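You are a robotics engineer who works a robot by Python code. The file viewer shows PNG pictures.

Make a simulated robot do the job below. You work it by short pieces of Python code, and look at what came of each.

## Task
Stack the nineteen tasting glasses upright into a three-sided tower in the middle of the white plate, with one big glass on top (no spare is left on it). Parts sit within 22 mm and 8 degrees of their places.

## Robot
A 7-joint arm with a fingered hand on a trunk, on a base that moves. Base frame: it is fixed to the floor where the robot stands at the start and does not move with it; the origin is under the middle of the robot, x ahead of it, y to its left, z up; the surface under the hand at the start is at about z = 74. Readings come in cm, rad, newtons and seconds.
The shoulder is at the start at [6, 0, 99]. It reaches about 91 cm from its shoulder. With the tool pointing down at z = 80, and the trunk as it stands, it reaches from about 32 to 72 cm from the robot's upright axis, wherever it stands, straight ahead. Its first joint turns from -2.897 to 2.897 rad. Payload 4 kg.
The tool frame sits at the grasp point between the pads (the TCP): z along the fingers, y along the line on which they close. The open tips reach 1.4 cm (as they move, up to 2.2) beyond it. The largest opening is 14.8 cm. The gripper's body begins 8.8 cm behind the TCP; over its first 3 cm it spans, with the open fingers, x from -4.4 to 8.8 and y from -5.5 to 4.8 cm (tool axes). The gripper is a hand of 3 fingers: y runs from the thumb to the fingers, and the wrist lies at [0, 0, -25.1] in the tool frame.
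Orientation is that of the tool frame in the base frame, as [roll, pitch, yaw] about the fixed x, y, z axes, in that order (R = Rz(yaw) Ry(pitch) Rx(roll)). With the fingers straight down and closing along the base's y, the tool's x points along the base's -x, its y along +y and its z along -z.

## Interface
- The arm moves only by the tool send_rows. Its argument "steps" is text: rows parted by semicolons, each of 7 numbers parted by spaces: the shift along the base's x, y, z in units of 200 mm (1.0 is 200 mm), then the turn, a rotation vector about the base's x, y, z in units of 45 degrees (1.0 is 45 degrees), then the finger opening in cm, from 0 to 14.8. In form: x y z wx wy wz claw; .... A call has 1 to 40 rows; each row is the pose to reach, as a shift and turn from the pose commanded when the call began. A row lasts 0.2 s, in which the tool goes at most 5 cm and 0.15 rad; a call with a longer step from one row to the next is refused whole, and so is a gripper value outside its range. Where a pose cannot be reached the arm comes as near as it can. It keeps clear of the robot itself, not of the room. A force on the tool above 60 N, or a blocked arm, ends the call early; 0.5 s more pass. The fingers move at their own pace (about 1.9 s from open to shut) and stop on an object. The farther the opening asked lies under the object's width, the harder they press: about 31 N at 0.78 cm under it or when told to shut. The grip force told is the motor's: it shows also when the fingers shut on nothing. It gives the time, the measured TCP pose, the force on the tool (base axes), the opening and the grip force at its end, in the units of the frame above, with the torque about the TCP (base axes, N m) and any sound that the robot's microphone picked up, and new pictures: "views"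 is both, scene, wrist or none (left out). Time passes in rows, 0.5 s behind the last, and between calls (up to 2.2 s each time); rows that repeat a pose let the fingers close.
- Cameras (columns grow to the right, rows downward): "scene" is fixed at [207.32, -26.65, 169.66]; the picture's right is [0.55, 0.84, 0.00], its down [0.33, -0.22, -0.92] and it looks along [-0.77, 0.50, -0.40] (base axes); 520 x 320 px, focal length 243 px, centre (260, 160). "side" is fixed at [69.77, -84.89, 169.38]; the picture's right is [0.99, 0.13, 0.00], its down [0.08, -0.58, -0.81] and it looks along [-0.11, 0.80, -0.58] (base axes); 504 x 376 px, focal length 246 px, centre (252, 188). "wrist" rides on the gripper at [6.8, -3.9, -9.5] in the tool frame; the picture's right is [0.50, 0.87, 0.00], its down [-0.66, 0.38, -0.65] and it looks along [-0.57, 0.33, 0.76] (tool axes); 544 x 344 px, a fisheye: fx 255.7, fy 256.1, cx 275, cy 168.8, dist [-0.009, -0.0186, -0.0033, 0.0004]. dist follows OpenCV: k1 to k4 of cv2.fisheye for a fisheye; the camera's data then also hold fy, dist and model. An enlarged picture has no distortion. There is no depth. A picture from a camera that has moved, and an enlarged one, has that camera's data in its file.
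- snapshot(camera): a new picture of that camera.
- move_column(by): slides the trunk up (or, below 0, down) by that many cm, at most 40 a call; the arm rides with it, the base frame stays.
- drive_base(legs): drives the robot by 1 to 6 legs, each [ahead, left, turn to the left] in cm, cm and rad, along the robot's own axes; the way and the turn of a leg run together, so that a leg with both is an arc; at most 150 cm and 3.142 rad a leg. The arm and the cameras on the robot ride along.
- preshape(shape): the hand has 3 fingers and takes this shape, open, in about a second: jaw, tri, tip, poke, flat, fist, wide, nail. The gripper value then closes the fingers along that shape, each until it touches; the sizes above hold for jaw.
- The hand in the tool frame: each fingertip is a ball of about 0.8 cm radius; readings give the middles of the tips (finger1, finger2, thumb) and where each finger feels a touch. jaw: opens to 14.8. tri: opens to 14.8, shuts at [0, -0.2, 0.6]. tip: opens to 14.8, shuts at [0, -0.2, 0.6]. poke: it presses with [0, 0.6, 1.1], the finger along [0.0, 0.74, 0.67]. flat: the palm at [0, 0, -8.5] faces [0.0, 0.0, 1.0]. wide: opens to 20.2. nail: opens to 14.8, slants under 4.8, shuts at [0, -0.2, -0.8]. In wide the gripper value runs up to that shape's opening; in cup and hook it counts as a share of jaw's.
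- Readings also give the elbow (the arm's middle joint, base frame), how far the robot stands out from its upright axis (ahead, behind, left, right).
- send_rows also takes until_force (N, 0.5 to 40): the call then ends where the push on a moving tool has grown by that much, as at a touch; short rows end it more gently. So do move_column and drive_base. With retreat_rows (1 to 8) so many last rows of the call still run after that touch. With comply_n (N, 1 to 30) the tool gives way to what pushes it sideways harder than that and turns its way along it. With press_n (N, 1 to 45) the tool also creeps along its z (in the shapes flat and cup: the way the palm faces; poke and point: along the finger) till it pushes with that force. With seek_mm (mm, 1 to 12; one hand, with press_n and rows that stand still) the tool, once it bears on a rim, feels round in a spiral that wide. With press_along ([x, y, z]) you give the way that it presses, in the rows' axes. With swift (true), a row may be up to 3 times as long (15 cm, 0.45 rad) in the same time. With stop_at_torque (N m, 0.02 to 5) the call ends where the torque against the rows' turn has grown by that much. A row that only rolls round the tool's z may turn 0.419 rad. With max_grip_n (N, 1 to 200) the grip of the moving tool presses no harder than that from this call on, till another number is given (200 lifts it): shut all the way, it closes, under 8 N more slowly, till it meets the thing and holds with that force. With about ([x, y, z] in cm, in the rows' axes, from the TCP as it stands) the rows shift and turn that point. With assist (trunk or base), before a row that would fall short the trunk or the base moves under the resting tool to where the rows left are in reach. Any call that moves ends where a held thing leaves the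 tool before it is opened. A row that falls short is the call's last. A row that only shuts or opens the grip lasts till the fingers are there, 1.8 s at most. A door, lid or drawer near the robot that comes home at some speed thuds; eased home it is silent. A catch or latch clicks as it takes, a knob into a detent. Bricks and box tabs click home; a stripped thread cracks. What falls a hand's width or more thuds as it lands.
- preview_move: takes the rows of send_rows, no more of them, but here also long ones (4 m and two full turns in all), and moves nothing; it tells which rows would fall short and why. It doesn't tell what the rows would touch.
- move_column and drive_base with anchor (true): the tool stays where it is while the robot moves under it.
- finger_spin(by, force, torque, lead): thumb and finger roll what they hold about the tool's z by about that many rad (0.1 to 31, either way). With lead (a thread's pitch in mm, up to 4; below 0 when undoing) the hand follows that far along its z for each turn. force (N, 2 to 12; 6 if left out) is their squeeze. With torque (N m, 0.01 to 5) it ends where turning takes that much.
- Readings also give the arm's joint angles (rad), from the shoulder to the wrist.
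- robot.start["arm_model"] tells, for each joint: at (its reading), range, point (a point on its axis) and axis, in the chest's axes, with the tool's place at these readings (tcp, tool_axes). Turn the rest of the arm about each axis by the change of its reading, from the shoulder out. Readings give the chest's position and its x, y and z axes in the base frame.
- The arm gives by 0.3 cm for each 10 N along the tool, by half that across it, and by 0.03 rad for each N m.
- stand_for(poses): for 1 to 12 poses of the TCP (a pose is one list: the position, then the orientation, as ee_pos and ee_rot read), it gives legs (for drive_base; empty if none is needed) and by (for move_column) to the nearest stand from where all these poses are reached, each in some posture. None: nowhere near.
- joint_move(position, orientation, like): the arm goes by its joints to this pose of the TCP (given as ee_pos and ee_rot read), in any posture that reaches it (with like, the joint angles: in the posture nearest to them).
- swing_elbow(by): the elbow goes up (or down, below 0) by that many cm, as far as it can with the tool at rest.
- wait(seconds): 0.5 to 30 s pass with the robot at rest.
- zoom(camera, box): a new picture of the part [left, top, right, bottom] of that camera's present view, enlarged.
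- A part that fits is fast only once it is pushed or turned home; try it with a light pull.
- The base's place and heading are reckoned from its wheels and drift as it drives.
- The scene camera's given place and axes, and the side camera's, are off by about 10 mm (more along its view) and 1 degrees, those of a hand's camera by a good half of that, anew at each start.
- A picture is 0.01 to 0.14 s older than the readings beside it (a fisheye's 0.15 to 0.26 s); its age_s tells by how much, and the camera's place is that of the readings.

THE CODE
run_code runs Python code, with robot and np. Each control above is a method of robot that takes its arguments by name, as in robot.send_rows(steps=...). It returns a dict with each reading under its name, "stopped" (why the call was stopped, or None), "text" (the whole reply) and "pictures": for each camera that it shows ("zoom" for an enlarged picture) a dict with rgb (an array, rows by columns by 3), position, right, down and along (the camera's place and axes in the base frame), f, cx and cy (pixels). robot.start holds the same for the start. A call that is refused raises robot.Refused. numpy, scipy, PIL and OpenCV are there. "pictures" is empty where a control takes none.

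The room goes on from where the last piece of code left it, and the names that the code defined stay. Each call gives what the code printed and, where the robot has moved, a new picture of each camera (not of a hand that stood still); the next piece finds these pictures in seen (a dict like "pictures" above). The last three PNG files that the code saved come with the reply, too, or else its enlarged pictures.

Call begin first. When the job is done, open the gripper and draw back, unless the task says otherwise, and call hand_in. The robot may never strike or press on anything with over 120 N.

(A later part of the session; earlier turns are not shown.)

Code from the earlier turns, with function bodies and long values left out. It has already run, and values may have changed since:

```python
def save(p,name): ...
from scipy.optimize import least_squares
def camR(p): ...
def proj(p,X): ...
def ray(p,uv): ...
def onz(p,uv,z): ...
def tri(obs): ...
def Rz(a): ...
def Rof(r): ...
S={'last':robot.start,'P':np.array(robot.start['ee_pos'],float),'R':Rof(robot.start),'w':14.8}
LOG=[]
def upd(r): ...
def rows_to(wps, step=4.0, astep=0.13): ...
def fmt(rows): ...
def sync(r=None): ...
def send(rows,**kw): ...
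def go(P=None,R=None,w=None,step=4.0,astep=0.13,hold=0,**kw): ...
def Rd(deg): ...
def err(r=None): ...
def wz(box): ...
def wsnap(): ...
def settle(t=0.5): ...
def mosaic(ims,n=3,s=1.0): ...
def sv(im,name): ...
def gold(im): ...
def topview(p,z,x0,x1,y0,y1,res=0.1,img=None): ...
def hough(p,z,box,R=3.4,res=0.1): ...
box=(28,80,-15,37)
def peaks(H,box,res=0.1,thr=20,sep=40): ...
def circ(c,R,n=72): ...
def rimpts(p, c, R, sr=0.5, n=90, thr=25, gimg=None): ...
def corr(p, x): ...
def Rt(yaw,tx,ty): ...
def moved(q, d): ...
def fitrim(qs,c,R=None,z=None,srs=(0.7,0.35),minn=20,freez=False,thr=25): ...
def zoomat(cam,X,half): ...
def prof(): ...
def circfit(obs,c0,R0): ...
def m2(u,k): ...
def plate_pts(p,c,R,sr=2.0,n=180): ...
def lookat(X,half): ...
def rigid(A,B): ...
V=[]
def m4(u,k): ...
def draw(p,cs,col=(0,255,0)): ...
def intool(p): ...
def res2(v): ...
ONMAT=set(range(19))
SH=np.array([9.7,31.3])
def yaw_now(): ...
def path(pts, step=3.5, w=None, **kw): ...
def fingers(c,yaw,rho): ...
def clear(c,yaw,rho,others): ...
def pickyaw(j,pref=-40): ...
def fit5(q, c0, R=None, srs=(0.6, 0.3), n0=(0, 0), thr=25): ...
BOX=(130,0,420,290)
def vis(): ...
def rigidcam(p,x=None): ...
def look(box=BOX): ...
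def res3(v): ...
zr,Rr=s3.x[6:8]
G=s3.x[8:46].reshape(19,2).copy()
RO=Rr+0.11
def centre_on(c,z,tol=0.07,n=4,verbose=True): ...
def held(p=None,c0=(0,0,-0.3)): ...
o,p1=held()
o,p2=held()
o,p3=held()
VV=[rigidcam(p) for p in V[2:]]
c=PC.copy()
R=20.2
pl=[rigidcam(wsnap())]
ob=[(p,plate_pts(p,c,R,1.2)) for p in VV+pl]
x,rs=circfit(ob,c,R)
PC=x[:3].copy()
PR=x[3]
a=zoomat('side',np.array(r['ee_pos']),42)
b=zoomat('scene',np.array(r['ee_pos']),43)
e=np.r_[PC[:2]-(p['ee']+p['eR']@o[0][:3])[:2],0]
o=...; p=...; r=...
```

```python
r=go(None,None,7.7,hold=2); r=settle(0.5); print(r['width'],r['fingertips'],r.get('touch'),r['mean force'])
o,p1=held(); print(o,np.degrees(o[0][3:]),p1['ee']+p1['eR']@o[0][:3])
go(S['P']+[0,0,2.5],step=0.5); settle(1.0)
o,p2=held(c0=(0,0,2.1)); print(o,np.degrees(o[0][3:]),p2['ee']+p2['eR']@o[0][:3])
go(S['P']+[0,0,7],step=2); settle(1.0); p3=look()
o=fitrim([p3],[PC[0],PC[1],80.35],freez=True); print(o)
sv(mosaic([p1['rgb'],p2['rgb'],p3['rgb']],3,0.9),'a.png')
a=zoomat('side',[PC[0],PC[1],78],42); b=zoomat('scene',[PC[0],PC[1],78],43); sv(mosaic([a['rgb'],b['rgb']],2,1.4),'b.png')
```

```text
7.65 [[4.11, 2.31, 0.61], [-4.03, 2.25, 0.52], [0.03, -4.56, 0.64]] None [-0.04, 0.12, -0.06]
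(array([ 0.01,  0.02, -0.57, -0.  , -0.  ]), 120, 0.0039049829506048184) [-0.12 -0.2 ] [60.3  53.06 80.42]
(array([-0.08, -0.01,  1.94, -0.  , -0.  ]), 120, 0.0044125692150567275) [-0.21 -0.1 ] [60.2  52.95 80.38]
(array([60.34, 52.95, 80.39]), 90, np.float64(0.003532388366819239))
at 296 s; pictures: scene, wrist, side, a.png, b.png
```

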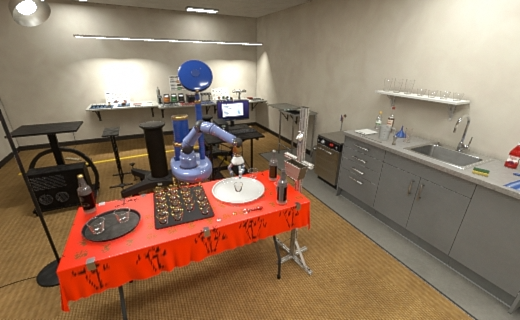

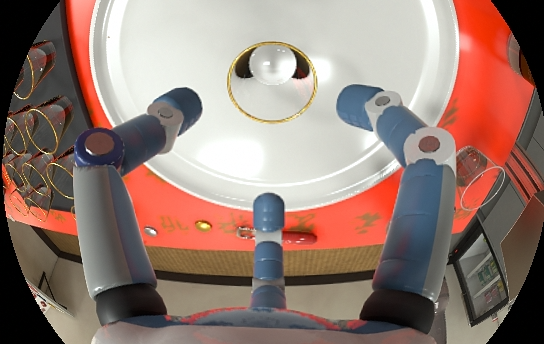

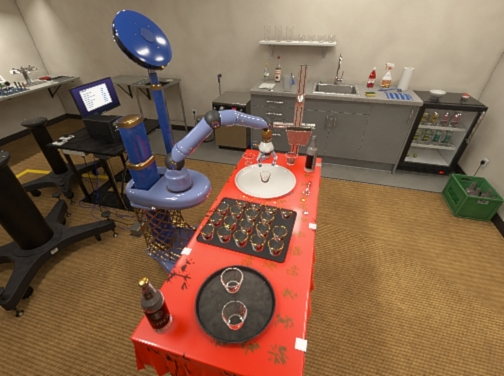

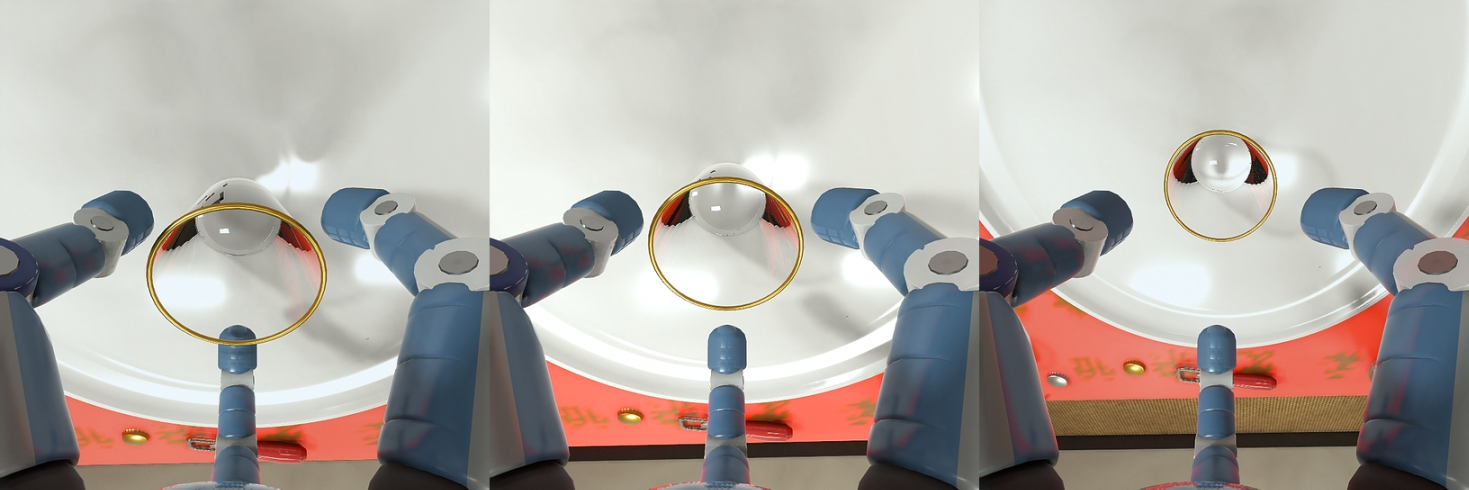

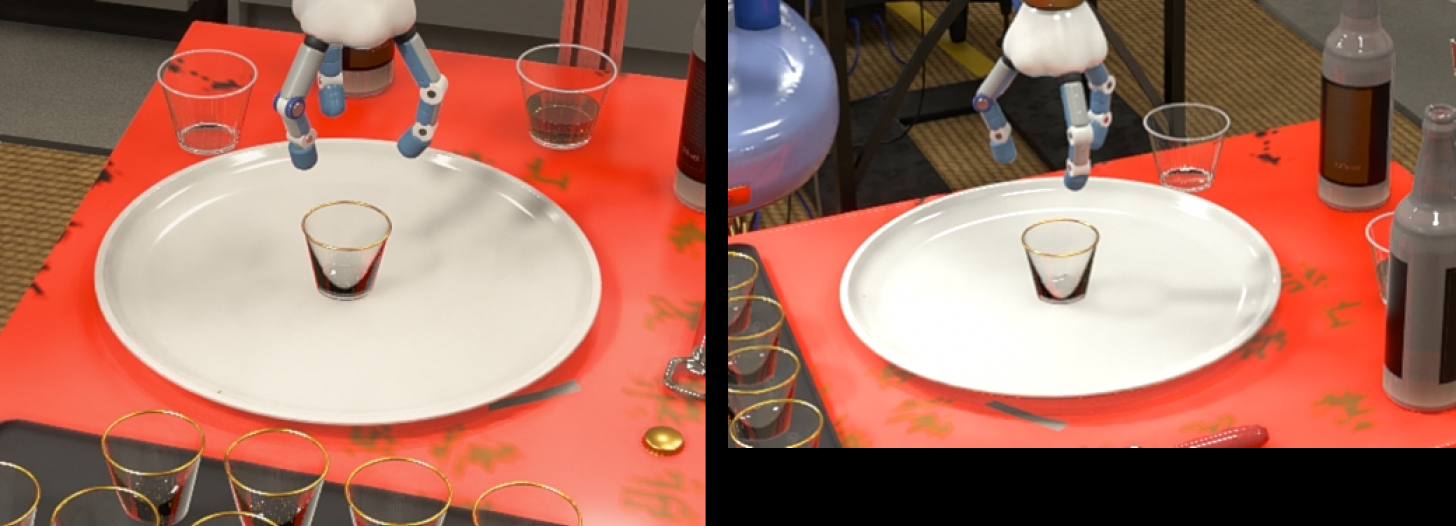

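```python
C0=np.array([60.33,52.96]); Z1=80.39; SP=8.0
def pol(r,a): return C0+r*np.array([np.cos(np.radians(a)),np.sin(np.radians(a))])
TW={'c':np.array([60.32,52.97,Z1])}
def topz(): return max(v[2] for v in TW.values())
def localize(p,M,srs=(0.6,0.3),maxd=22):
    # shift (picture coords - map coords) from the known rims M
    d=np.zeros(3); M=[np.array(m) for m in M if np.linalg.norm(np.array(m)[:2]-p['ee'][:2])<maxd]; n=0
    for sr in srs:
        ob=[(m,rimpts(p,m+d,Rr,sr,n=72)) for m in M]; ob=[o for o in ob if len(o[1])>=12]
        if not ob: return None,0
        def f(d):
            o=[]
            for m,u in ob:
                W=onz(p,u,m[2]+d[2]); o.append((np.linalg.norm(W[:,:2]-m[:2]-d[:2],axis=1)-Rr)*np.minimum(1,(16/np.linalg.norm(W-p['position'],axis=1))))
            return np.r_[np.concatenate(o),d*0.02]
        s=least_squares(f,d,loss='cauchy',f_scale=0.04); d=s.x; n=int((abs(s.fun)<0.06).sum())
    return d,n
def chk(r):
    if r['stopped']: raise RuntimeError('stopped: %s'%r['stopped'])
    return r
def pick(j,pref=-40,hz=None):
    y,sc=pickyaw(j,pref); print('pick',j,G[j],'yaw',round(y),'clear',round(sc,2))
    hz=hz or max(89,topz()+5)
    w=8.6 if sc>0.55 else 8.0
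    if S['P'][2]<hz-0.1: chk(go([*S['P'][:2],hz],step=2.5))
    chk(path([([*G[j],max(hz,89)],y)],w=w)); chk(path([([*G[j],zr+2.6],y)],step=2.5))
    c,e,p=centre_on([*G[j],zr],2.6,verbose=False)
    chk(go(S['P']+e+[0,0,-2.85],step=0.8)); settle(0.5)
    r=go(None,None,4.5,max_grip_n=5); r=settle(0.5)
    if len(r.get('touch') or [])<3 or not 5.8<r['width']<6.7: raise RuntimeError('bad grip '+r['text'])
    chk(go(S['P']+[0,0,1.5],step=0.5)); ONMAT.discard(j)
    chk(go([*S['P'][:2],max(89.5,topz()+9)],step=2)); r=settle(0.5)
    o,p=held(); print('  held',o[0][:3],np.degrees(o[0][3:]),o[1],'w',r['width'])
    if o[1]<70 or np.abs(np.degrees(o[0][3:])).max()>4: raise RuntimeError('held badly')
def placeyaw(T,bis,pref=None):
    # two fingers at +-60 deg about the direction bis
    phi=np.degrees(np.arctan2(*(np.array(T[:2])-SH)[::-1])); pref=yaw_now() if pref is None else pref
    ys=[bis-210+120*k for k in range(-5,6)]; ys=[y for y in ys if phi-205<y<phi+45]
    return min(ys,key=lambda y:abs(y-pref)-(40 if abs((y+210-bis+180)%360-180)<1 else 0))
HB=5.9
def state(T):
    p=look(); o,_=held(p); d,n=localize(p,list(TW.values()))
    if o is None or o[1]<60: raise RuntimeError('held rim not seen')
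    if d is None or n<25: print('  (no fix)',n); d=np.zeros(3)
    v=o[0]; nrm=np.array([v[3],v[4],1]); nrm/=np.linalg.norm(nrm)
    rim=p['ee']+p['eR']@v[:3]-d; base=p['ee']+p['eR']@(v[:3]+HB*nrm)-d
    xy=0.5*(rim[:2]+base[:2]); tilt=np.degrees(np.arccos(-(p['eR']@nrm)[2]))
    return np.r_[T[:2]-xy,T[2]-rim[2]],d,n,tilt,p
def servo(T,dz,tol=0.06,ztol=0.06,n=4):
    for i in range(n):
        r=settle(1.0); e,d,k,tilt,p=state(T); e=e+[0,0,dz]
        print('  servo dz',dz,'err',e,'fix',d,k,'tilt',round(tilt,1),'F',r['mean force'])
        if (np.abs(e[:2]).max()<tol and abs(e[2])<ztol) or i==n-1 or r['mean force'][2]>0.8: return e,p,r
        chk(go(S['P']+e*0.9))
def approach(T,yaw,away):
    T=np.array(T,float); aw=np.r_[away,0]
    hz=max(S['P'][2],topz()+9)
    chk(path([([*(T+0.5*aw)[:2],hz],yaw)],step=3)); chk(go(T+0.5*aw+[0,0,2.6-0.4],step=1.5))
    return servo(T+0.5*aw,2.6,tol=0.12,ztol=0.2)
pick(15)
T=np.r_[pol(SP,52),Z1]; bis=52+180; yw=placeyaw(T,bis); print(yw)
away=-np.array([np.cos(np.radians(bis)),np.sin(np.radians(bis))])
e,p,r=approach(T,yw,away)
sv(draw(p,[(v,Rr) for v in TW.values()]),'a.png')
```

```text
pick 15 [49.25 24.32] yaw -80 clear 1.6
Traceback (most recent call last):
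  File "code35", line 61, in <module>
    pick(15)
    ~~~~^^^^
  File "code35", line 28, in pick
    c,e,p=centre_on([*G[j],zr],2.6,verbose=False)
          ~~~~~~~~~^^^^^^^^^^^^^^^^^^^^^^^^^^^^^^
  File "code31", line 7, in centre_on
    if o is None or o[1]<30: raise RuntimeError('rim not found %s'%(o,))
                             ^^^^^^^^^^^^^^^^^^^^^^^^^^^^^^^^^^^^^^^^^^^
RuntimeError: rim not found None
at 301 s; pictures: scene, wrist, side, 468_zoom.png
```

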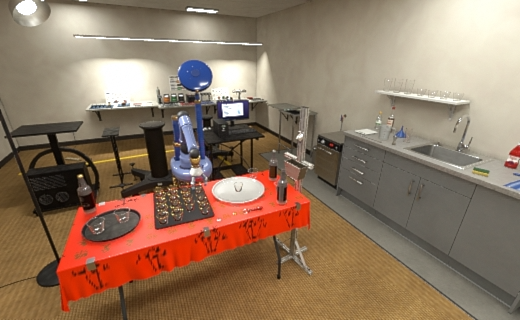

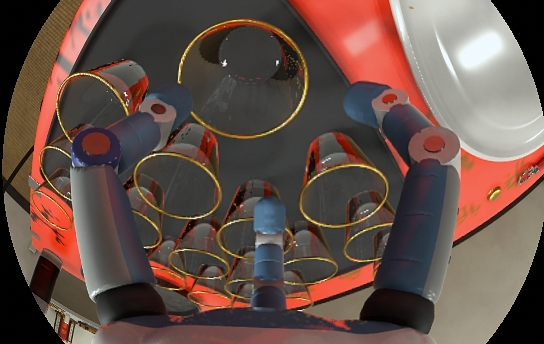

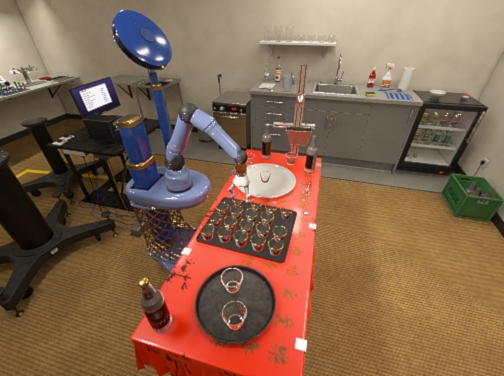

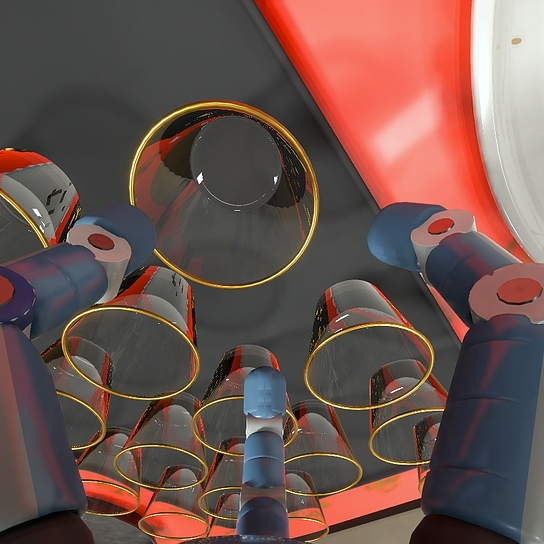

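```python
print(S['P'],yaw_now()); print(LOG[-2]); print(); print(LOG[-1])
p=look()
Hh=hough(p,zr,box,Rr); pk=peaks(Hh,box,thr=18,sep=50); print(pk[:10]); print(G[[10,11,12,15,16]])
print(fit5(p,[*pk[0,:2],zr]))
sv(draw(p,[([*G[k],zr],Rr) for k in ONMAT]),'a.png')
save(zoomat('side',[50,22,80],42),'b.png')
```

```text
[49.25 24.32 82.84] -80.01495409034113
time: 298.6
ee_pos: [49.44, 24.21, 89.06]
ee_rot: [3.139, -0.003, 1.748]
force: [-0.2, -0.8, 0.2]
wrist_torque: [-0.03, 0.0, 0.03]
width: 8.66
gripper_force: 0.1
shape: jaw
fingertips: [[4.38, 2.49, 0.58], [-4.29, 2.5, 0.62], [0.02, -5.05, 0.56]]
joint angles: [0.237, 0.264, 0.225, 1.96, -0.066, 0.923, -0.291]
elbow: [21.27, 27.5, 130.53]
joints allow a turn about the tool's z of: [3.491, -3.665]
trunk travel left (down, up): [-42.5, 16.5]
robot x, y, heading: [3.65, 32.13, -0.138]
stands out: [52.6, 29.4, 32.4, 28.1]
chest position: [3.77, 32.19, 98.88]
chest axes: [[0.9906, -0.1368, -0.0002], [0.1368, 0.9906, -0.0003], [0.0002, 0.0002, 1.0]]

time: 299.6
ee_pos: [49.26, 24.41, 82.92]
ee_rot: [3.141, -0.001, 1.748]
force: [-0.2, -0.3, -0.2]
wrist_torque: [0.02, -0.03, 0.0]
width: 8.66
gripper_force: 0.1
shape: jaw
fingertips: [[4.38, 2.49, 0.58], [-4.29, 2.5, 0.62], [0.02, -5.05, 0.56]]
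joint angles: [0.213, 0.368, 0.208, 2.03, -0.105, 0.754, -0.255]
elbow: [24.36, 26.81, 129.37]
joints allow a turn about the tool's z of: [4.363, -3.665]
trunk travel left (down, up): [-42.5, 16.5]
robot x, y, heading: [3.65, 32.13, -0.138]
stands out: [52.5, 29.4, 32.4, 28.1]
chest position: [3.74, 32.18, 98.89]
chest axes: [[0.9906, -0.1368, 0.0001], [0.1368, 0.9906, 0.0], [-0.0001, 0.0001, 1.0]]
[[57.9  23.1  40.73]
 [47.3  15.6  40.55]
 [54.5   5.5  39.57]
 [46.5  25.5  32.89]
 [61.4  -4.7  32.65]
 [64.6  12.4  32.27]
 [56.1  14.1  29.37]
 [66.3  21.   26.63]
 [52.8  -3.1  20.08]
 [63.    3.9  18.68]]
[[39.03 17.39]
 [47.38 15.66]
 [56.18 14.09]
 [49.25 24.32]
 [57.95 23.2 ]]
(array([57.93, 23.11, 80.16, -0.  ,  0.  ]), 120, 0.009343862715132989)
at 301 s; pictures: a.png, b.png
```

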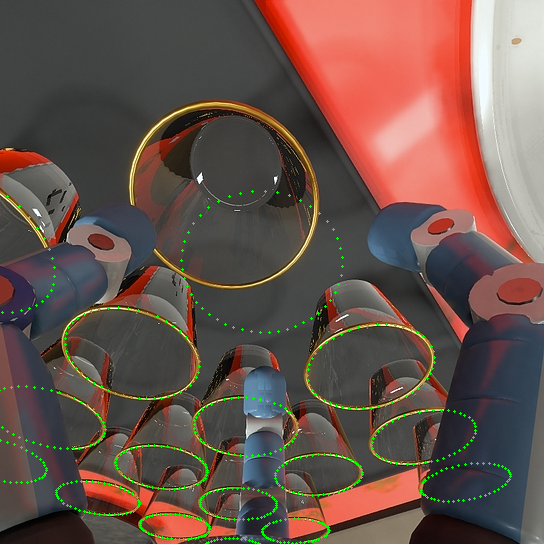

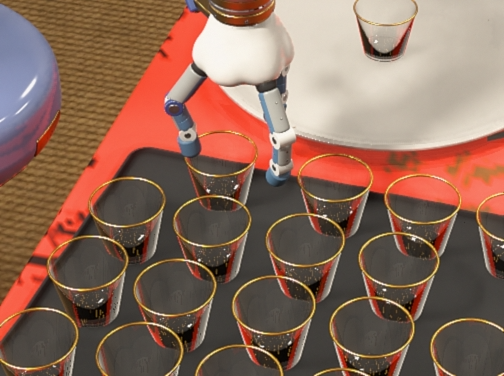

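```python
def scanmat(p,verbose=True):
    Hh=hough(p,zr,(26,84,-16,38),Rr); pk=peaks(Hh,(26,84,-16,38),thr=17,sep=50); seen_=[]
    for x,y,sc in pk:
        o=fitrim([p],[x,y,zr],srs=(0.4,0.3))
        if o is None or o[1]<45 or o[2]>0.035: continue
        if np.linalg.norm(o[0][:2]-p['position'][:2])>26: continue
        if any(np.linalg.norm(o[0][:2]-s_)<6.5 for s_ in seen_): continue
        seen_.append(o[0][:2])
        if not ONMAT: continue
        ks=list(ONMAT); d=np.linalg.norm(G[ks]-o[0][:2],axis=1); k=ks[int(d.argmin())]
        if d.min()>0.45:
            print('  MAT: glass',k,'was',G[k],'seen at',o[0][:2],o[1])
            if d.min()<6: G[k]=o[0][:2]
    return seen_
def pick(j,pref=-40,hz=None):
    hz=hz or max(89,topz()+5)
    if S['P'][2]<hz-0.1: chk(go([*S['P'][:2],hz],step=2.5))
    for attempt in range(4):
        y,sc=pickyaw(j,pref); g0=G[j].copy(); print('pick',j,G[j],'yaw',round(y),'clear',round(sc,2))
        w=8.6 if sc>0.55 else 8.0
        chk(path([([*G[j],max(S['P'][2],86.5)],y)],w=w,step=3)); chk(path([([*G[j],86.5],y)],step=2)); settle(0.8)
        scanmat(look())
        if np.linalg.norm(G[j]-g0)>0.3: continue
        chk(path([([*G[j],zr+2.6],y)],step=1.5))
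        try: c,e,p=centre_on([*G[j],zr],2.6,verbose=False)
        except RuntimeError as ex:
            print('  ',ex); go(S['P']+[0,0,4],step=1.5); settle(); scanmat(look()); continue
        break
    else: raise RuntimeError('no luck')
    chk(go(S['P']+e+[0,0,-2.85],step=0.8)); settle(0.7)
    o,p=held(c0=(0,0,-0.25))
    if o is None or o[1]<60 or np.abs(o[0][:2]).max()>0.3: raise RuntimeError('not centred before closing %s'%(o,))
    r=go(None,None,4.5,max_grip_n=5); r=settle(0.5)
    if len(r.get('touch') or [])<3 or not 5.8<r['width']<6.7: raise RuntimeError('bad grip '+r['text'])
    chk(go(S['P']+[0,0,1.5],step=0.5)); ONMAT.discard(j)
    chk(go([*S['P'][:2],max(89.5,topz()+9)],step=2)); r=settle(0.5)
    o,p=held(); print('  held',o[0][:3],np.degrees(o[0][3:]),o[1],'w',r['width'])
    if o[1]<70 or np.abs(np.degrees(o[0][3:])).max()>4: raise RuntimeError('held badly')
go(S['P']+[0,0,4],step=1.5); settle(0.8); print(len(scanmat(look())))
pick(15)
T=np.r_[pol(SP,52),Z1]; bis=52+180; yw=placeyaw(T,bis); print(yw)
away=-np.array([np.cos(np.radians(bis)),np.sin(np.radians(bis))])
e,p,r=approach(T,yw,away)
sv(draw(p,[(v,Rr) for v in TW.values()]),'a.png')
```

```text
MAT: glass 15 was [49.25 24.32] seen at [46.49 25.55] 90
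6
pick 15 [46.49 25.55] yaw -61 clear 1.6
  held [-0.01  0.07 -0.41] [-0.69 -0.61] 117 w 6.12
-98
  servo dz 2.6 err [ 0.    0.   -0.14] fix [-0.01 -0.04 -0.01] 35 tilt 1.1 F [-0.31, 0.06, 0.12]
at 320 s; pictures: scene, wrist, side, a.png
```

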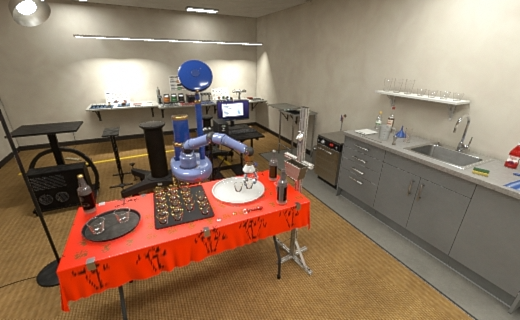

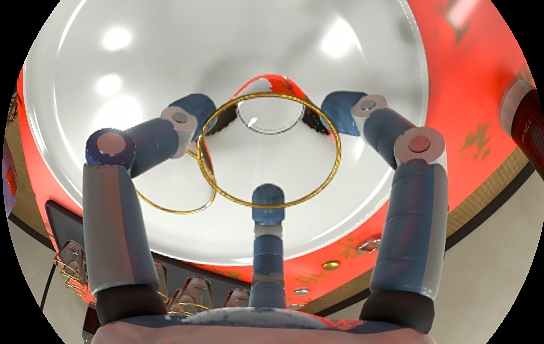

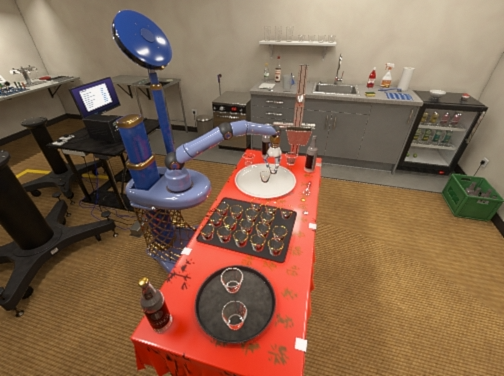

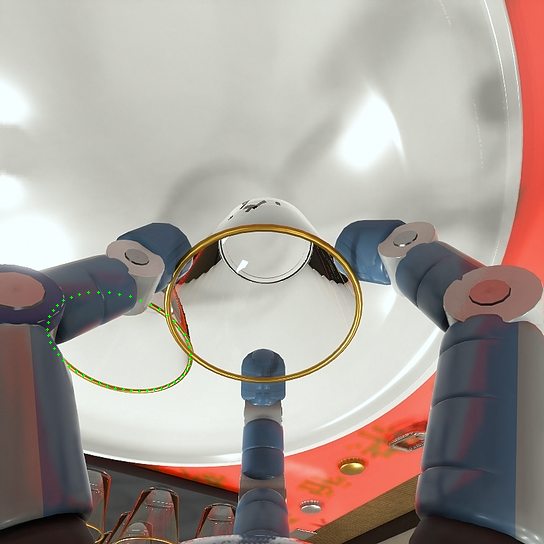

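```python
def survey(p,new=None,verbose=True):
    d,n=localize(p,list(TW.values())); out={}
    if d is None: print('  survey: nothing seen'); return out
    for k,m in TW.items():
        if np.linalg.norm(m[:2]-p['ee'][:2])>24: continue
        o=fitrim([p],m+d,srs=(0.6,0.3),minn=25)
        if o is None or o[1]<35: continue
        out[k]=(o[0]-d-m)[:2]
    if verbose: print('  survey fix',d,n,' '.join('%s:(%.2f,%.2f)'%(k,*v) for k,v in out.items()))
    return out
def setdown(name,T,away,e,touch=True,sym=False,gap=0.05):
    T=np.array(T,float); aw=np.r_[away,0]
    off=0.5*aw if not sym else 0*aw
    chk(go(S['P']+e+[0,0,-2.0],step=0.7))
    e,p,r=servo(T+off,0.6,tol=0.1,ztol=0.15,n=2)
    chk(go(S['P']+e-off+[0,0,-0.35],step=0.3))
    e,p,r=servo(T,0.25,tol=0.06,ztol=0.08,n=3)
    if np.abs(e[:2]).max()>0.15: raise RuntimeError('not in place')
    chk(go(S['P']+[0,0,e[2]-0.25+gap+0.05],step=0.2))
    for i in range(8):
        r=settle(1.0); e,d,k,tilt,p=state(T); print('  down err',e,'tilt',round(tilt,1),'F',r['mean force'])
        if r['mean force'][2]>0.6: break
        if not touch and -e[2]<gap+0.025: break
        if touch and e[2]>0.12: break
        chk(go(S['P']+[0,0,-np.clip(-e[2]-(0 if touch else gap),0.05,0.15)]))
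    release(name,T,away,sym)
def release(name,T,away,sym=False):
    aw=np.r_[away,0]
    if sym:
        r=go(None,None,7.45,hold=2)
    else:
        r=go(None,None,7.0,hold=2); chk(go(S['P']+0.3*aw,hold=2)); r=go(None,None,8.0,hold=2); chk(go(S['P']+0.12*aw))
    r=settle(0.8)
    if r.get('touch'): raise RuntimeError('still touching %s'%r['touch'])
    o,p=held(c0=np.r_[(S['R'].T@(-0.42*aw*(not sym)))[:2],-0.5]); S['prel']=p
    c=p['eR']@o[0][:3]; tips=np.array(r['fingertips'])
    own=np.linalg.norm(tips[:,:2]-o[0][:2],axis=1)-RO
    d,n=localize(p,list(TW.values())); d=np.zeros(3) if d is None or n<25 else d
    new=p['ee']+c-d
    print('  released at',new,'miss',new-T,'tilt',np.degrees(o[0][3:]),'own gap',own)
    if np.abs(np.degrees(o[0][3:])).max()>2: raise RuntimeError('tilted')
    want=-0.42*aw*(not sym); ex=np.r_[(c-want)[:2],0]
    if np.abs(ex).max()>0.1: chk(go(S['P']+ex*0.8,hold=2))
    TW[name]=np.r_[new[:2],T[2]]
    chk(go(S['P']+[0,0,2.6],step=0.4)); chk(go([*S['P'][:2],topz()+8],step=2)); settle(1.0)
    p=look(); S['psur']=p; o=survey(p)
    if name in o: TW[name][:2]+=o[name]*0.7
    if name not in o or max(np.abs(v).max() for v in o.values())>0.3: raise RuntimeError('check the tower')
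setdown('r52',T,away,e)
sv(mosaic([S['prel']['rgb'],draw(S['psur'],[(v,Rr) for v in TW.values()])],2,1.2),'a.png'); print(TW)
```

```text
servo dz 0.6 err [-0.07 -0.1  -0.01] fix [-0.08 -0.1  -0.  ] 44 tilt 1.1 F [-0.05, 0.01, -0.43]
  servo dz 0.25 err [-0.    0.04 -0.  ] fix [-0.07 -0.05  0.  ] 45 tilt 1.1 F [-0.35, 0.05, 0.03]
  down err [ 0.06 -0.04 -0.08] tilt 1.2 F [0.02, -0.11, -0.1]
  down err [ 0.06 -0.04 -0.09] tilt 0.9 F [-0.17, 0.11, -0.05]
  down err [ 0.05 -0.09 -0.05] tilt 1.0 F [0.25, -0.31, 1.18]
  released at [65.2  59.3  80.41] miss [-0.05  0.03  0.02] tilt [ 0.05 -0.17] own gap [1.49 1.04 1.13]
  survey fix [-0.04 -0.13 -0.05] 118 c:(-0.00,0.01) r52:(-0.00,-0.00)
{'c': array([60.32, 52.97, 80.39]), 'r52': array([65.2 , 59.29, 80.39])}
at 337 s; pictures: scene, wrist, side, a.png
```

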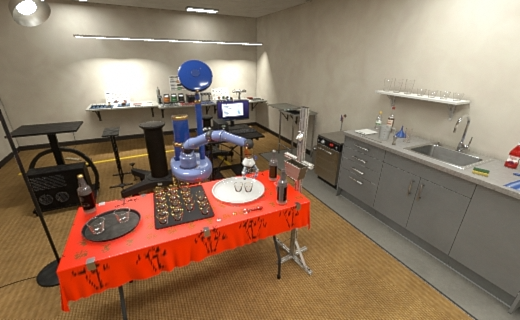

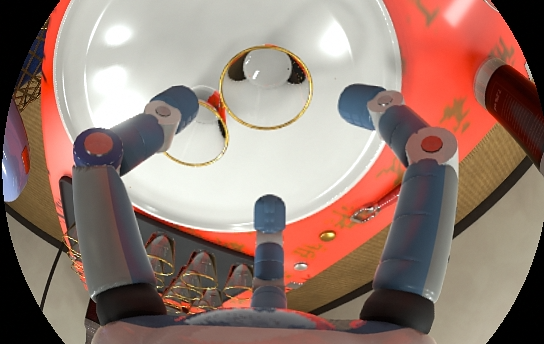

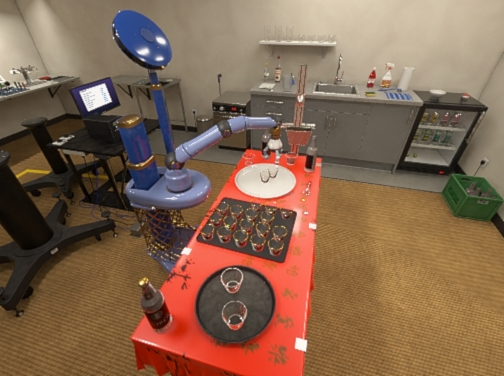

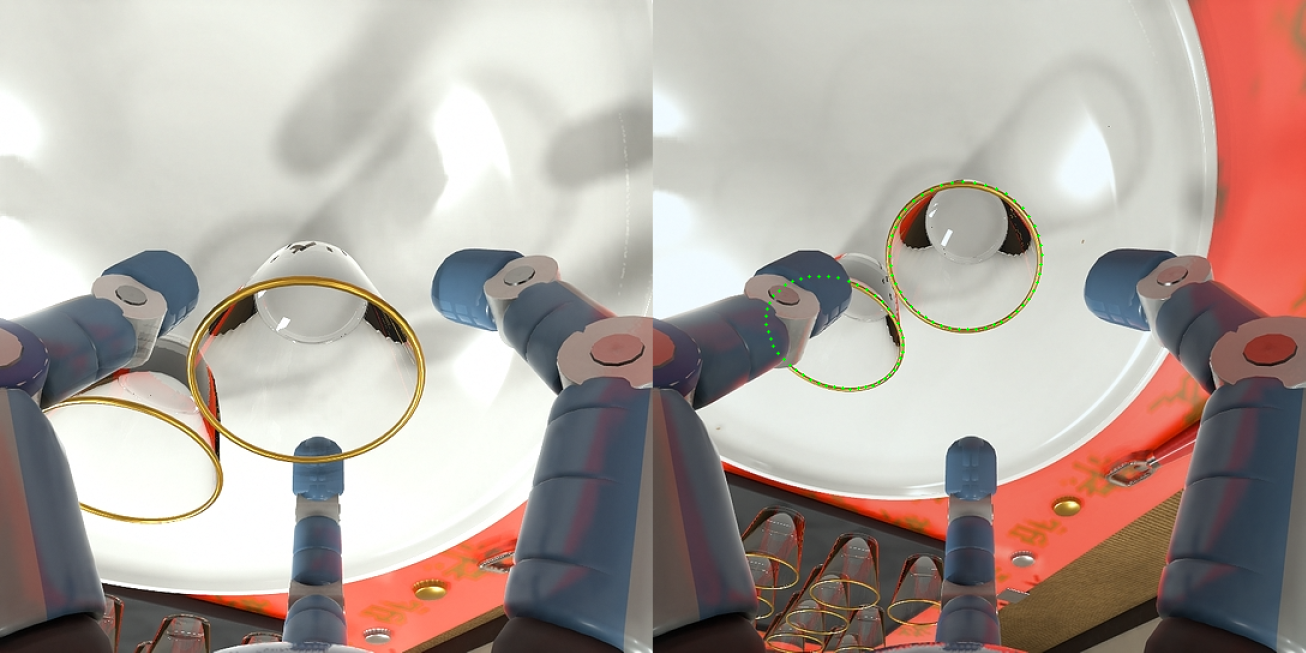

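```python
def nbrs(T): return [k for k,v in TW.items() if abs(v[2]-T[2])<1 and np.linalg.norm(v[:2]-T[:2])<9]
def plan(T):
    nb=nbrs(T); m=np.mean([TW[k][:2] for k in nb],0)-T[:2] if nb else C0-T[:2]
    bis=np.degrees(np.arctan2(m[1],m[0])); away=-m/np.linalg.norm(m)
    return nb,bis,away
def do(j,name,T,**kw):
    T=np.array(T,float); nb,bis,away=plan(T)
    pick(j,pref=np.clip(placeyaw(T,bis,-50)-40,-130,-20))
    yw=placeyaw(T,bis); print('place',name,T,nb,'yaw',round(yw),'finger gap',round(clear(T,yw,4.15,[TW[k] for k in nb]),2))
    e,p,r=approach(T,yw,away)
    setdown(name,T,away,e,**kw)
def show(): sv(mosaic([S['prel']['rgb'],draw(S['psur'],[(v,Rr) for v in TW.values()])],2,1.2),'a.png')
do(10,'r352',np.r_[pol(SP,352),Z1]); show()
```

```text
pick 10 [39.03 17.39] yaw -87 clear 1.6
  held [-0.02  0.08 -0.31] [0.01 0.44] 115 w 6.19
place r352 [68.25 51.85 80.39] ['c', 'r52'] yaw -68 finger gap 0.49
  servo dz 2.6 err [-0.02 -0.14 -0.11] fix [-0.12  0.04 -0.03] 82 tilt 1.6 F [0.08, 0.11, -0.01]
  servo dz 2.6 err [-0.05  0.04  0.05] fix [-0.09 -0.09  0.  ] 80 tilt 0.4 F [-0.04, -0.45, -0.44]
  servo dz 0.6 err [ 0.01 -0.04 -0.02] fix [-0.08  0.01 -0.08] 70 tilt 1.6 F [-0.12, 0.05, -0.22]
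  servo dz 0.25 err [ 0.02  0.06 -0.03] fix [-0.04  0.    0.03] 72 tilt 1.6 F [-0.11, -0.22, 0.08]
  down err [-0.03  0.04 -0.09] tilt 1.0 F [0.08, 0.07, -0.1]
  down err [-0.02  0.12  0.04] tilt 1.8 F [-0.22, -0.16, 0.98]
  released at [68.26 51.8  80.42] miss [ 0.   -0.05  0.03] tilt [-0.07  0.14] own gap [0.88 1.57 1.11]
  survey fix [-0.08  0.03 -0.02] 165 c:(0.00,0.01) r52:(-0.01,-0.00) r352:(0.01,-0.01)
at 376 s; pictures: scene, wrist, side, a.png
```

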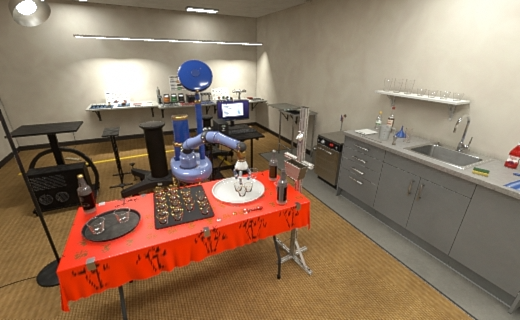

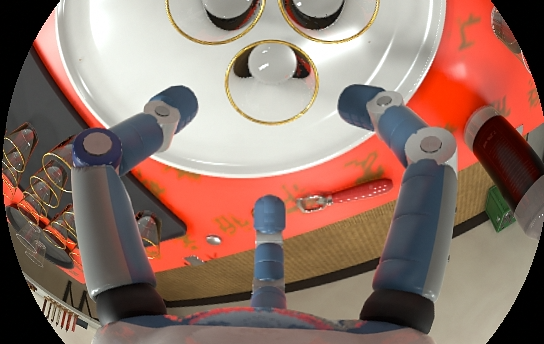

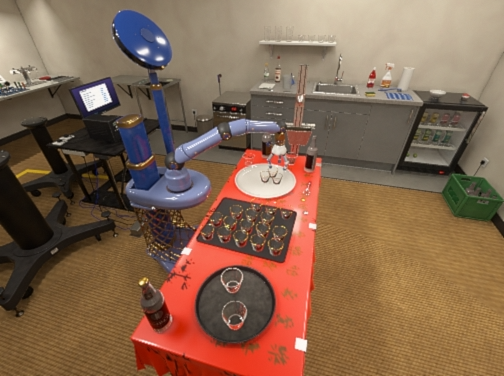

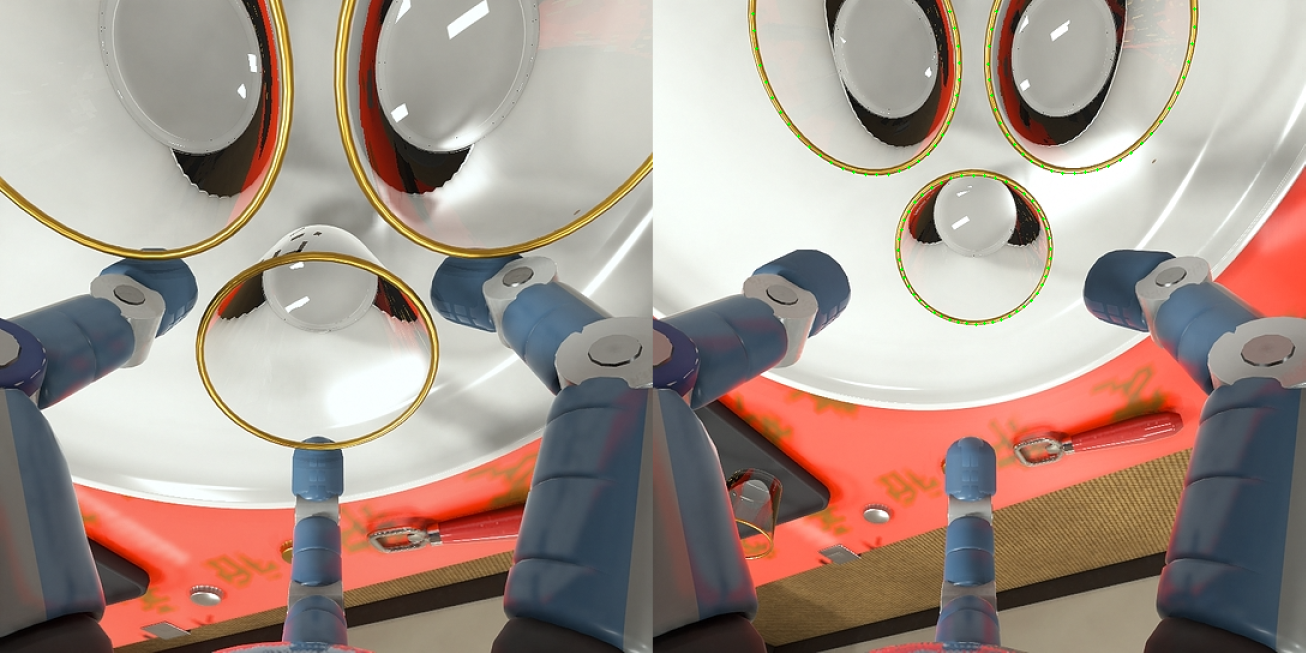

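```python
do(16,'r112',np.r_[pol(SP,112),Z1])
do(11,'r292',np.r_[pol(SP,292),Z1]); show()
```

```text
pick 16 [57.95 23.2 ] yaw -88 clear 1.6
  held [-0.04  0.04 -0.24] [-0.27 -0.1 ] 114 w 6.27
place r112 [57.33 60.38 80.39] ['c', 'r52'] yaw -128 finger gap 0.41
  servo dz 2.6 err [ 0.11 -0.    0.14] fix [-0.12 -0.04  0.03] 106 tilt 2.1 F [-0.1, 0.08, -0.33]
  servo dz 0.6 err [-0.02  0.04 -0.05] fix [-0.02 -0.1  -0.03] 96 tilt 2.3 F [-0.09, -0.18, 0.03]
  servo dz 0.25 err [-0.1  -0.05  0.02] fix [-0.05 -0.03 -0.04] 90 tilt 1.0 F [0.01, -0.34, -0.19]
  servo dz 0.25 err [-0.04 -0.03  0.04] fix [-0.1   0.   -0.03] 90 tilt 0.6 F [0.16, -0.02, 0.05]
  down err [-0.04 -0.07 -0.25] tilt 0.9 F [-0.32, -0.07, 0.14]
  down err [-0.01 -0.12 -0.06] tilt 1.2 F [-0.09, 0.0, -0.23]
  down err [ 0.07 -0.03 -0.01] tilt 1.3 F [0.06, -0.05, -0.28]
  down err [ 0.1  -0.08  0.02] tilt 0.9 F [0.34, -0.21, 1.71]
  released at [57.23 60.45 80.38] miss [-0.1   0.07 -0.01] tilt [-0.24 -0.27] own gap [1.04 0.95 1.57]
  survey fix [-0.05 -0.02  0.11] 240 c:(-0.02,0.00) r52:(0.04,-0.02) r352:(-0.00,0.01) r112:(-0.01,0.01)
pick 11 [47.38 15.66] yaw -91 clear 1.6
  held [-0.02  0.05 -0.34] [ 1.58 -0.37] 119 w 6.38
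place r292 [63.33 45.54 80.39] ['c', 'r352'] yaw -128 finger gap 0.43
  servo dz 2.6 err [ 0.06 -0.09 -0.03] fix [-0.06  0.03 -0.  ] 83 tilt 1.3 F [-0.11, -0.02, 0.04]
  servo dz 0.6 err [-0.05  0.06  0.1 ] fix [-0.08  0.12  0.  ] 71 tilt 1.4 F [0.19, 0.06, -0.03]
  servo dz 0.25 err [ 0.05  0.01 -0.02] fix [-0.08  0.04  0.02] 73 tilt 1.3 F [0.01, -0.23, -0.03]
  down err [ 0.05  0.   -0.14] tilt 1.2 F [-0.27, -0.42, -0.32]
  down err [ 0.04 -0.01 -0.01] tilt 1.3 F [-0.16, 0.12, -0.24]
  down err [ 0.03 -0.02  0.03] tilt 1.3 F [0.11, 0.0, -0.03]
  down err [ 0.02 -0.02  0.04] tilt 1.2 F [-0.09, -0.03, 0.26]
  down err [0.03 0.1  0.05] tilt 1.2 F [-0.14, -0.05, 1.45]
  released at [63.34 45.41 80.38] miss [ 0.01 -0.14 -0.01] tilt [-0.53 -0.09] own gap [1.15 1.53 1.06]
  survey fix [-0.05  0.13 -0.02] 164 c:(-0.02,-0.06) r352:(0.00,0.02) r292:(0.00,0.01)
at 455 s; pictures: scene, wrist, side, a.png
```

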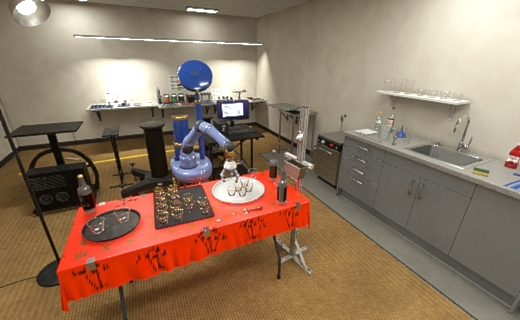

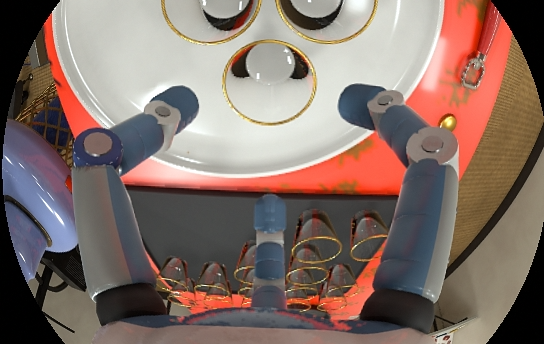

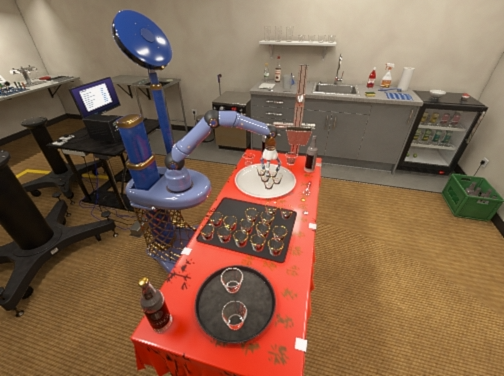

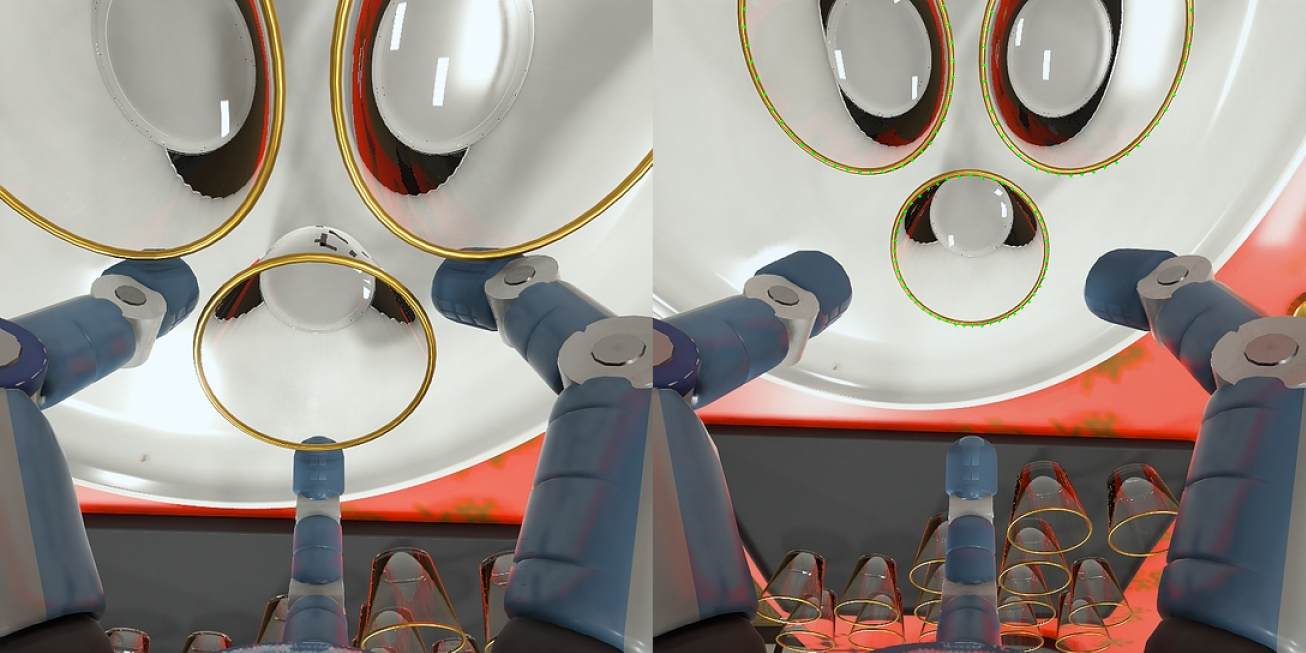

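```python
do(5,'r172',np.r_[pol(SP,171.3),Z1])
T=np.r_[pol(SP+0.2,231.7),Z1]; nb=nbrs(T); print(nb,[np.linalg.norm(TW[k][:2]-T[:2]).round(2) for k in nb])
cands=[(min(clear(T,b-210,4.72,[TW[k] for k in nb]),9),b) for b in np.arange(0,120,0.5)]; sc,bis=max(cands); print(sc,bis)
pick(0)
yw=placeyaw(T,bis); print(yw)
away=np.array([np.cos(np.radians(232)),np.sin(np.radians(232))])
e,p,r=approach(T,yw,away*0)
sv(draw(p,[(v,Rr) for v in TW.values()]),'a.png')
```

```text
pick 5 [37.38  8.81] yaw -98 clear 1.6
  held [ 0.01  0.04 -0.38] [ 0.65 -1.4 ] 115 w 6.42
place r172 [52.42 54.17 80.39] ['c', 'r112'] yaw -68 finger gap 0.35
  servo dz 2.6 err [-0.04  0.05  0.05] fix [ 0.14 -0.11 -0.02] 223 tilt 0.1 F [0.01, 0.39, -0.18]
  servo dz 0.6 err [ 0.03 -0.03 -0.04] fix [ 0.03 -0.   -0.09] 190 tilt 0.4 F [-0.05, -0.01, -0.14]
  servo dz 0.25 err [0.04 0.03 0.04] fix [ 0.1  -0.03 -0.01] 178 tilt 0.5 F [-0.15, 0.16, -0.12]
  down err [ 0.01  0.01 -0.18] tilt 0.2 F [-0.21, 0.14, -0.06]
  down err [ 0.11 -0.06 -0.06] tilt 1.8 F [0.02, 0.01, -0.02]
  down err [ 0.12 -0.07 -0.07] tilt 1.9 F [0.12, -0.36, 0.08]
  down err [0.04 0.02 0.05] tilt 1.2 F [-0.52, -0.29, 1.96]
  released at [52.19 54.27 80.45] miss [-0.24  0.1   0.06] tilt [-0.07 -0.21] own gap [0.94 1.   1.59]
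  survey fix [ 0.18  0.02 -0.15] 313 c:(0.02,-0.01) r52:(-0.02,-0.03) r352:(-0.05,0.02) r112:(0.03,0.12) r292:(-0.11,-0.00) r172:(0.03,-0.01)
['c', 'r292', 'r172'] [np.float64(8.2), np.float64(8.17), np.float64(8.31)]
0.330618993808544 22.0
pick 0 [35.26 -0.76] yaw -74 clear 1.6
  held [ 0.02  0.09 -0.33] [-0.78 -1.49] 119 w 6.32
-68.0
  servo dz 2.6 err [ 0.18 -0.02  0.02] fix [ 0.13  0.02 -0.13] 155 tilt 0.6 F [0.03, 0.04, -0.33]
  servo dz 2.6 err [-0.05  0.06  0.04] fix [ 0.22 -0.1  -0.1 ] 152 tilt 0.8 F [-0.04, -0.08, 0.12]
at 521 s; pictures: scene, wrist, side, a.png
```

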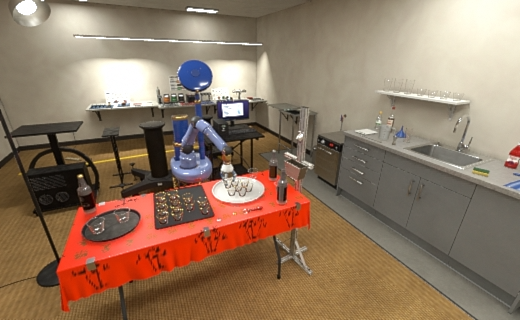

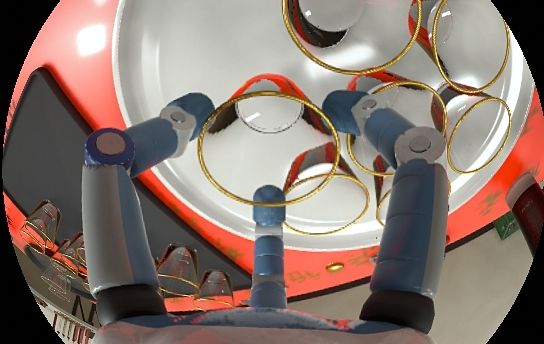

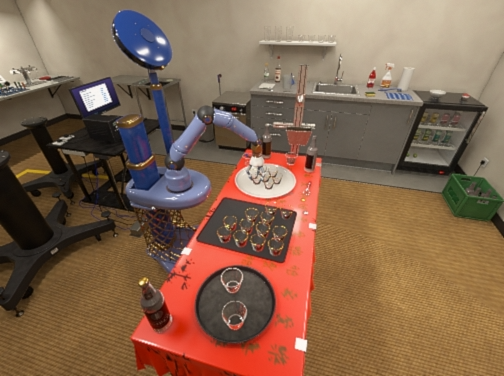

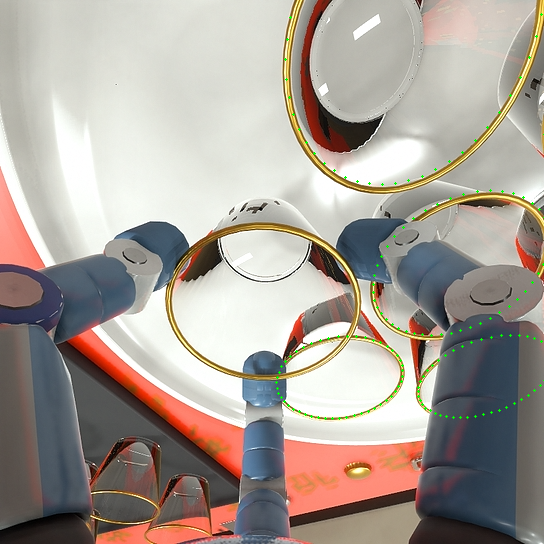

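```python
setdown('r232',T,away*0,e,sym=True,touch=False,gap=0.03); show(); print(TW)
```

```text
servo dz 0.6 err [ 0.1  -0.03 -0.08] fix [ 0.25 -0.01 -0.03] 125 tilt 1.3 F [0.36, 0.25, 0.05]
  servo dz 0.6 err [-0.    0.02 -0.03] fix [ 0.25  0.04 -0.07] 124 tilt 1.3 F [0.0, -0.24, -0.25]
  servo dz 0.25 err [-0.02  0.    0.03] fix [0.3  0.02 0.01] 125 tilt 1.3 F [0.32, -0.06, -0.03]
  down err [-0.03 -0.11 -0.17] tilt 0.8 F [0.05, 0.05, -0.03]
  down err [-0.02 -0.07 -0.08] tilt 1.2 F [0.11, -0.12, -0.26]
  down err [-0.03 -0.08 -0.07] tilt 0.7 F [0.02, -0.17, 0.76]
  released at [55.28 46.62 80.48] miss [0.03 0.1  0.09] tilt [-0.2  -0.17] own gap [0.91 0.85 0.9 ]
  survey fix [ 0.08  0.07 -0.12] 280 c:(-0.00,0.02) r352:(-0.02,0.03) r112:(0.05,0.12) r292:(-0.06,0.00) r172:(0.03,-0.00) r232:(0.05,-0.04)
{'c': array([60.32, 52.97, 80.39]), 'r52': array([65.2 , 59.29, 80.39]), 'r352': array([68.26, 51.79, 80.39]), 'r112': array([57.23, 60.45, 80.39]), 'r292': array([63.34, 45.41, 80.39]), 'r172': array([52.21, 54.26, 80.39]), 'r232': array([55.31, 46.59, 80.39])}
at 537 s; pictures: scene, wrist, side, a.png
```

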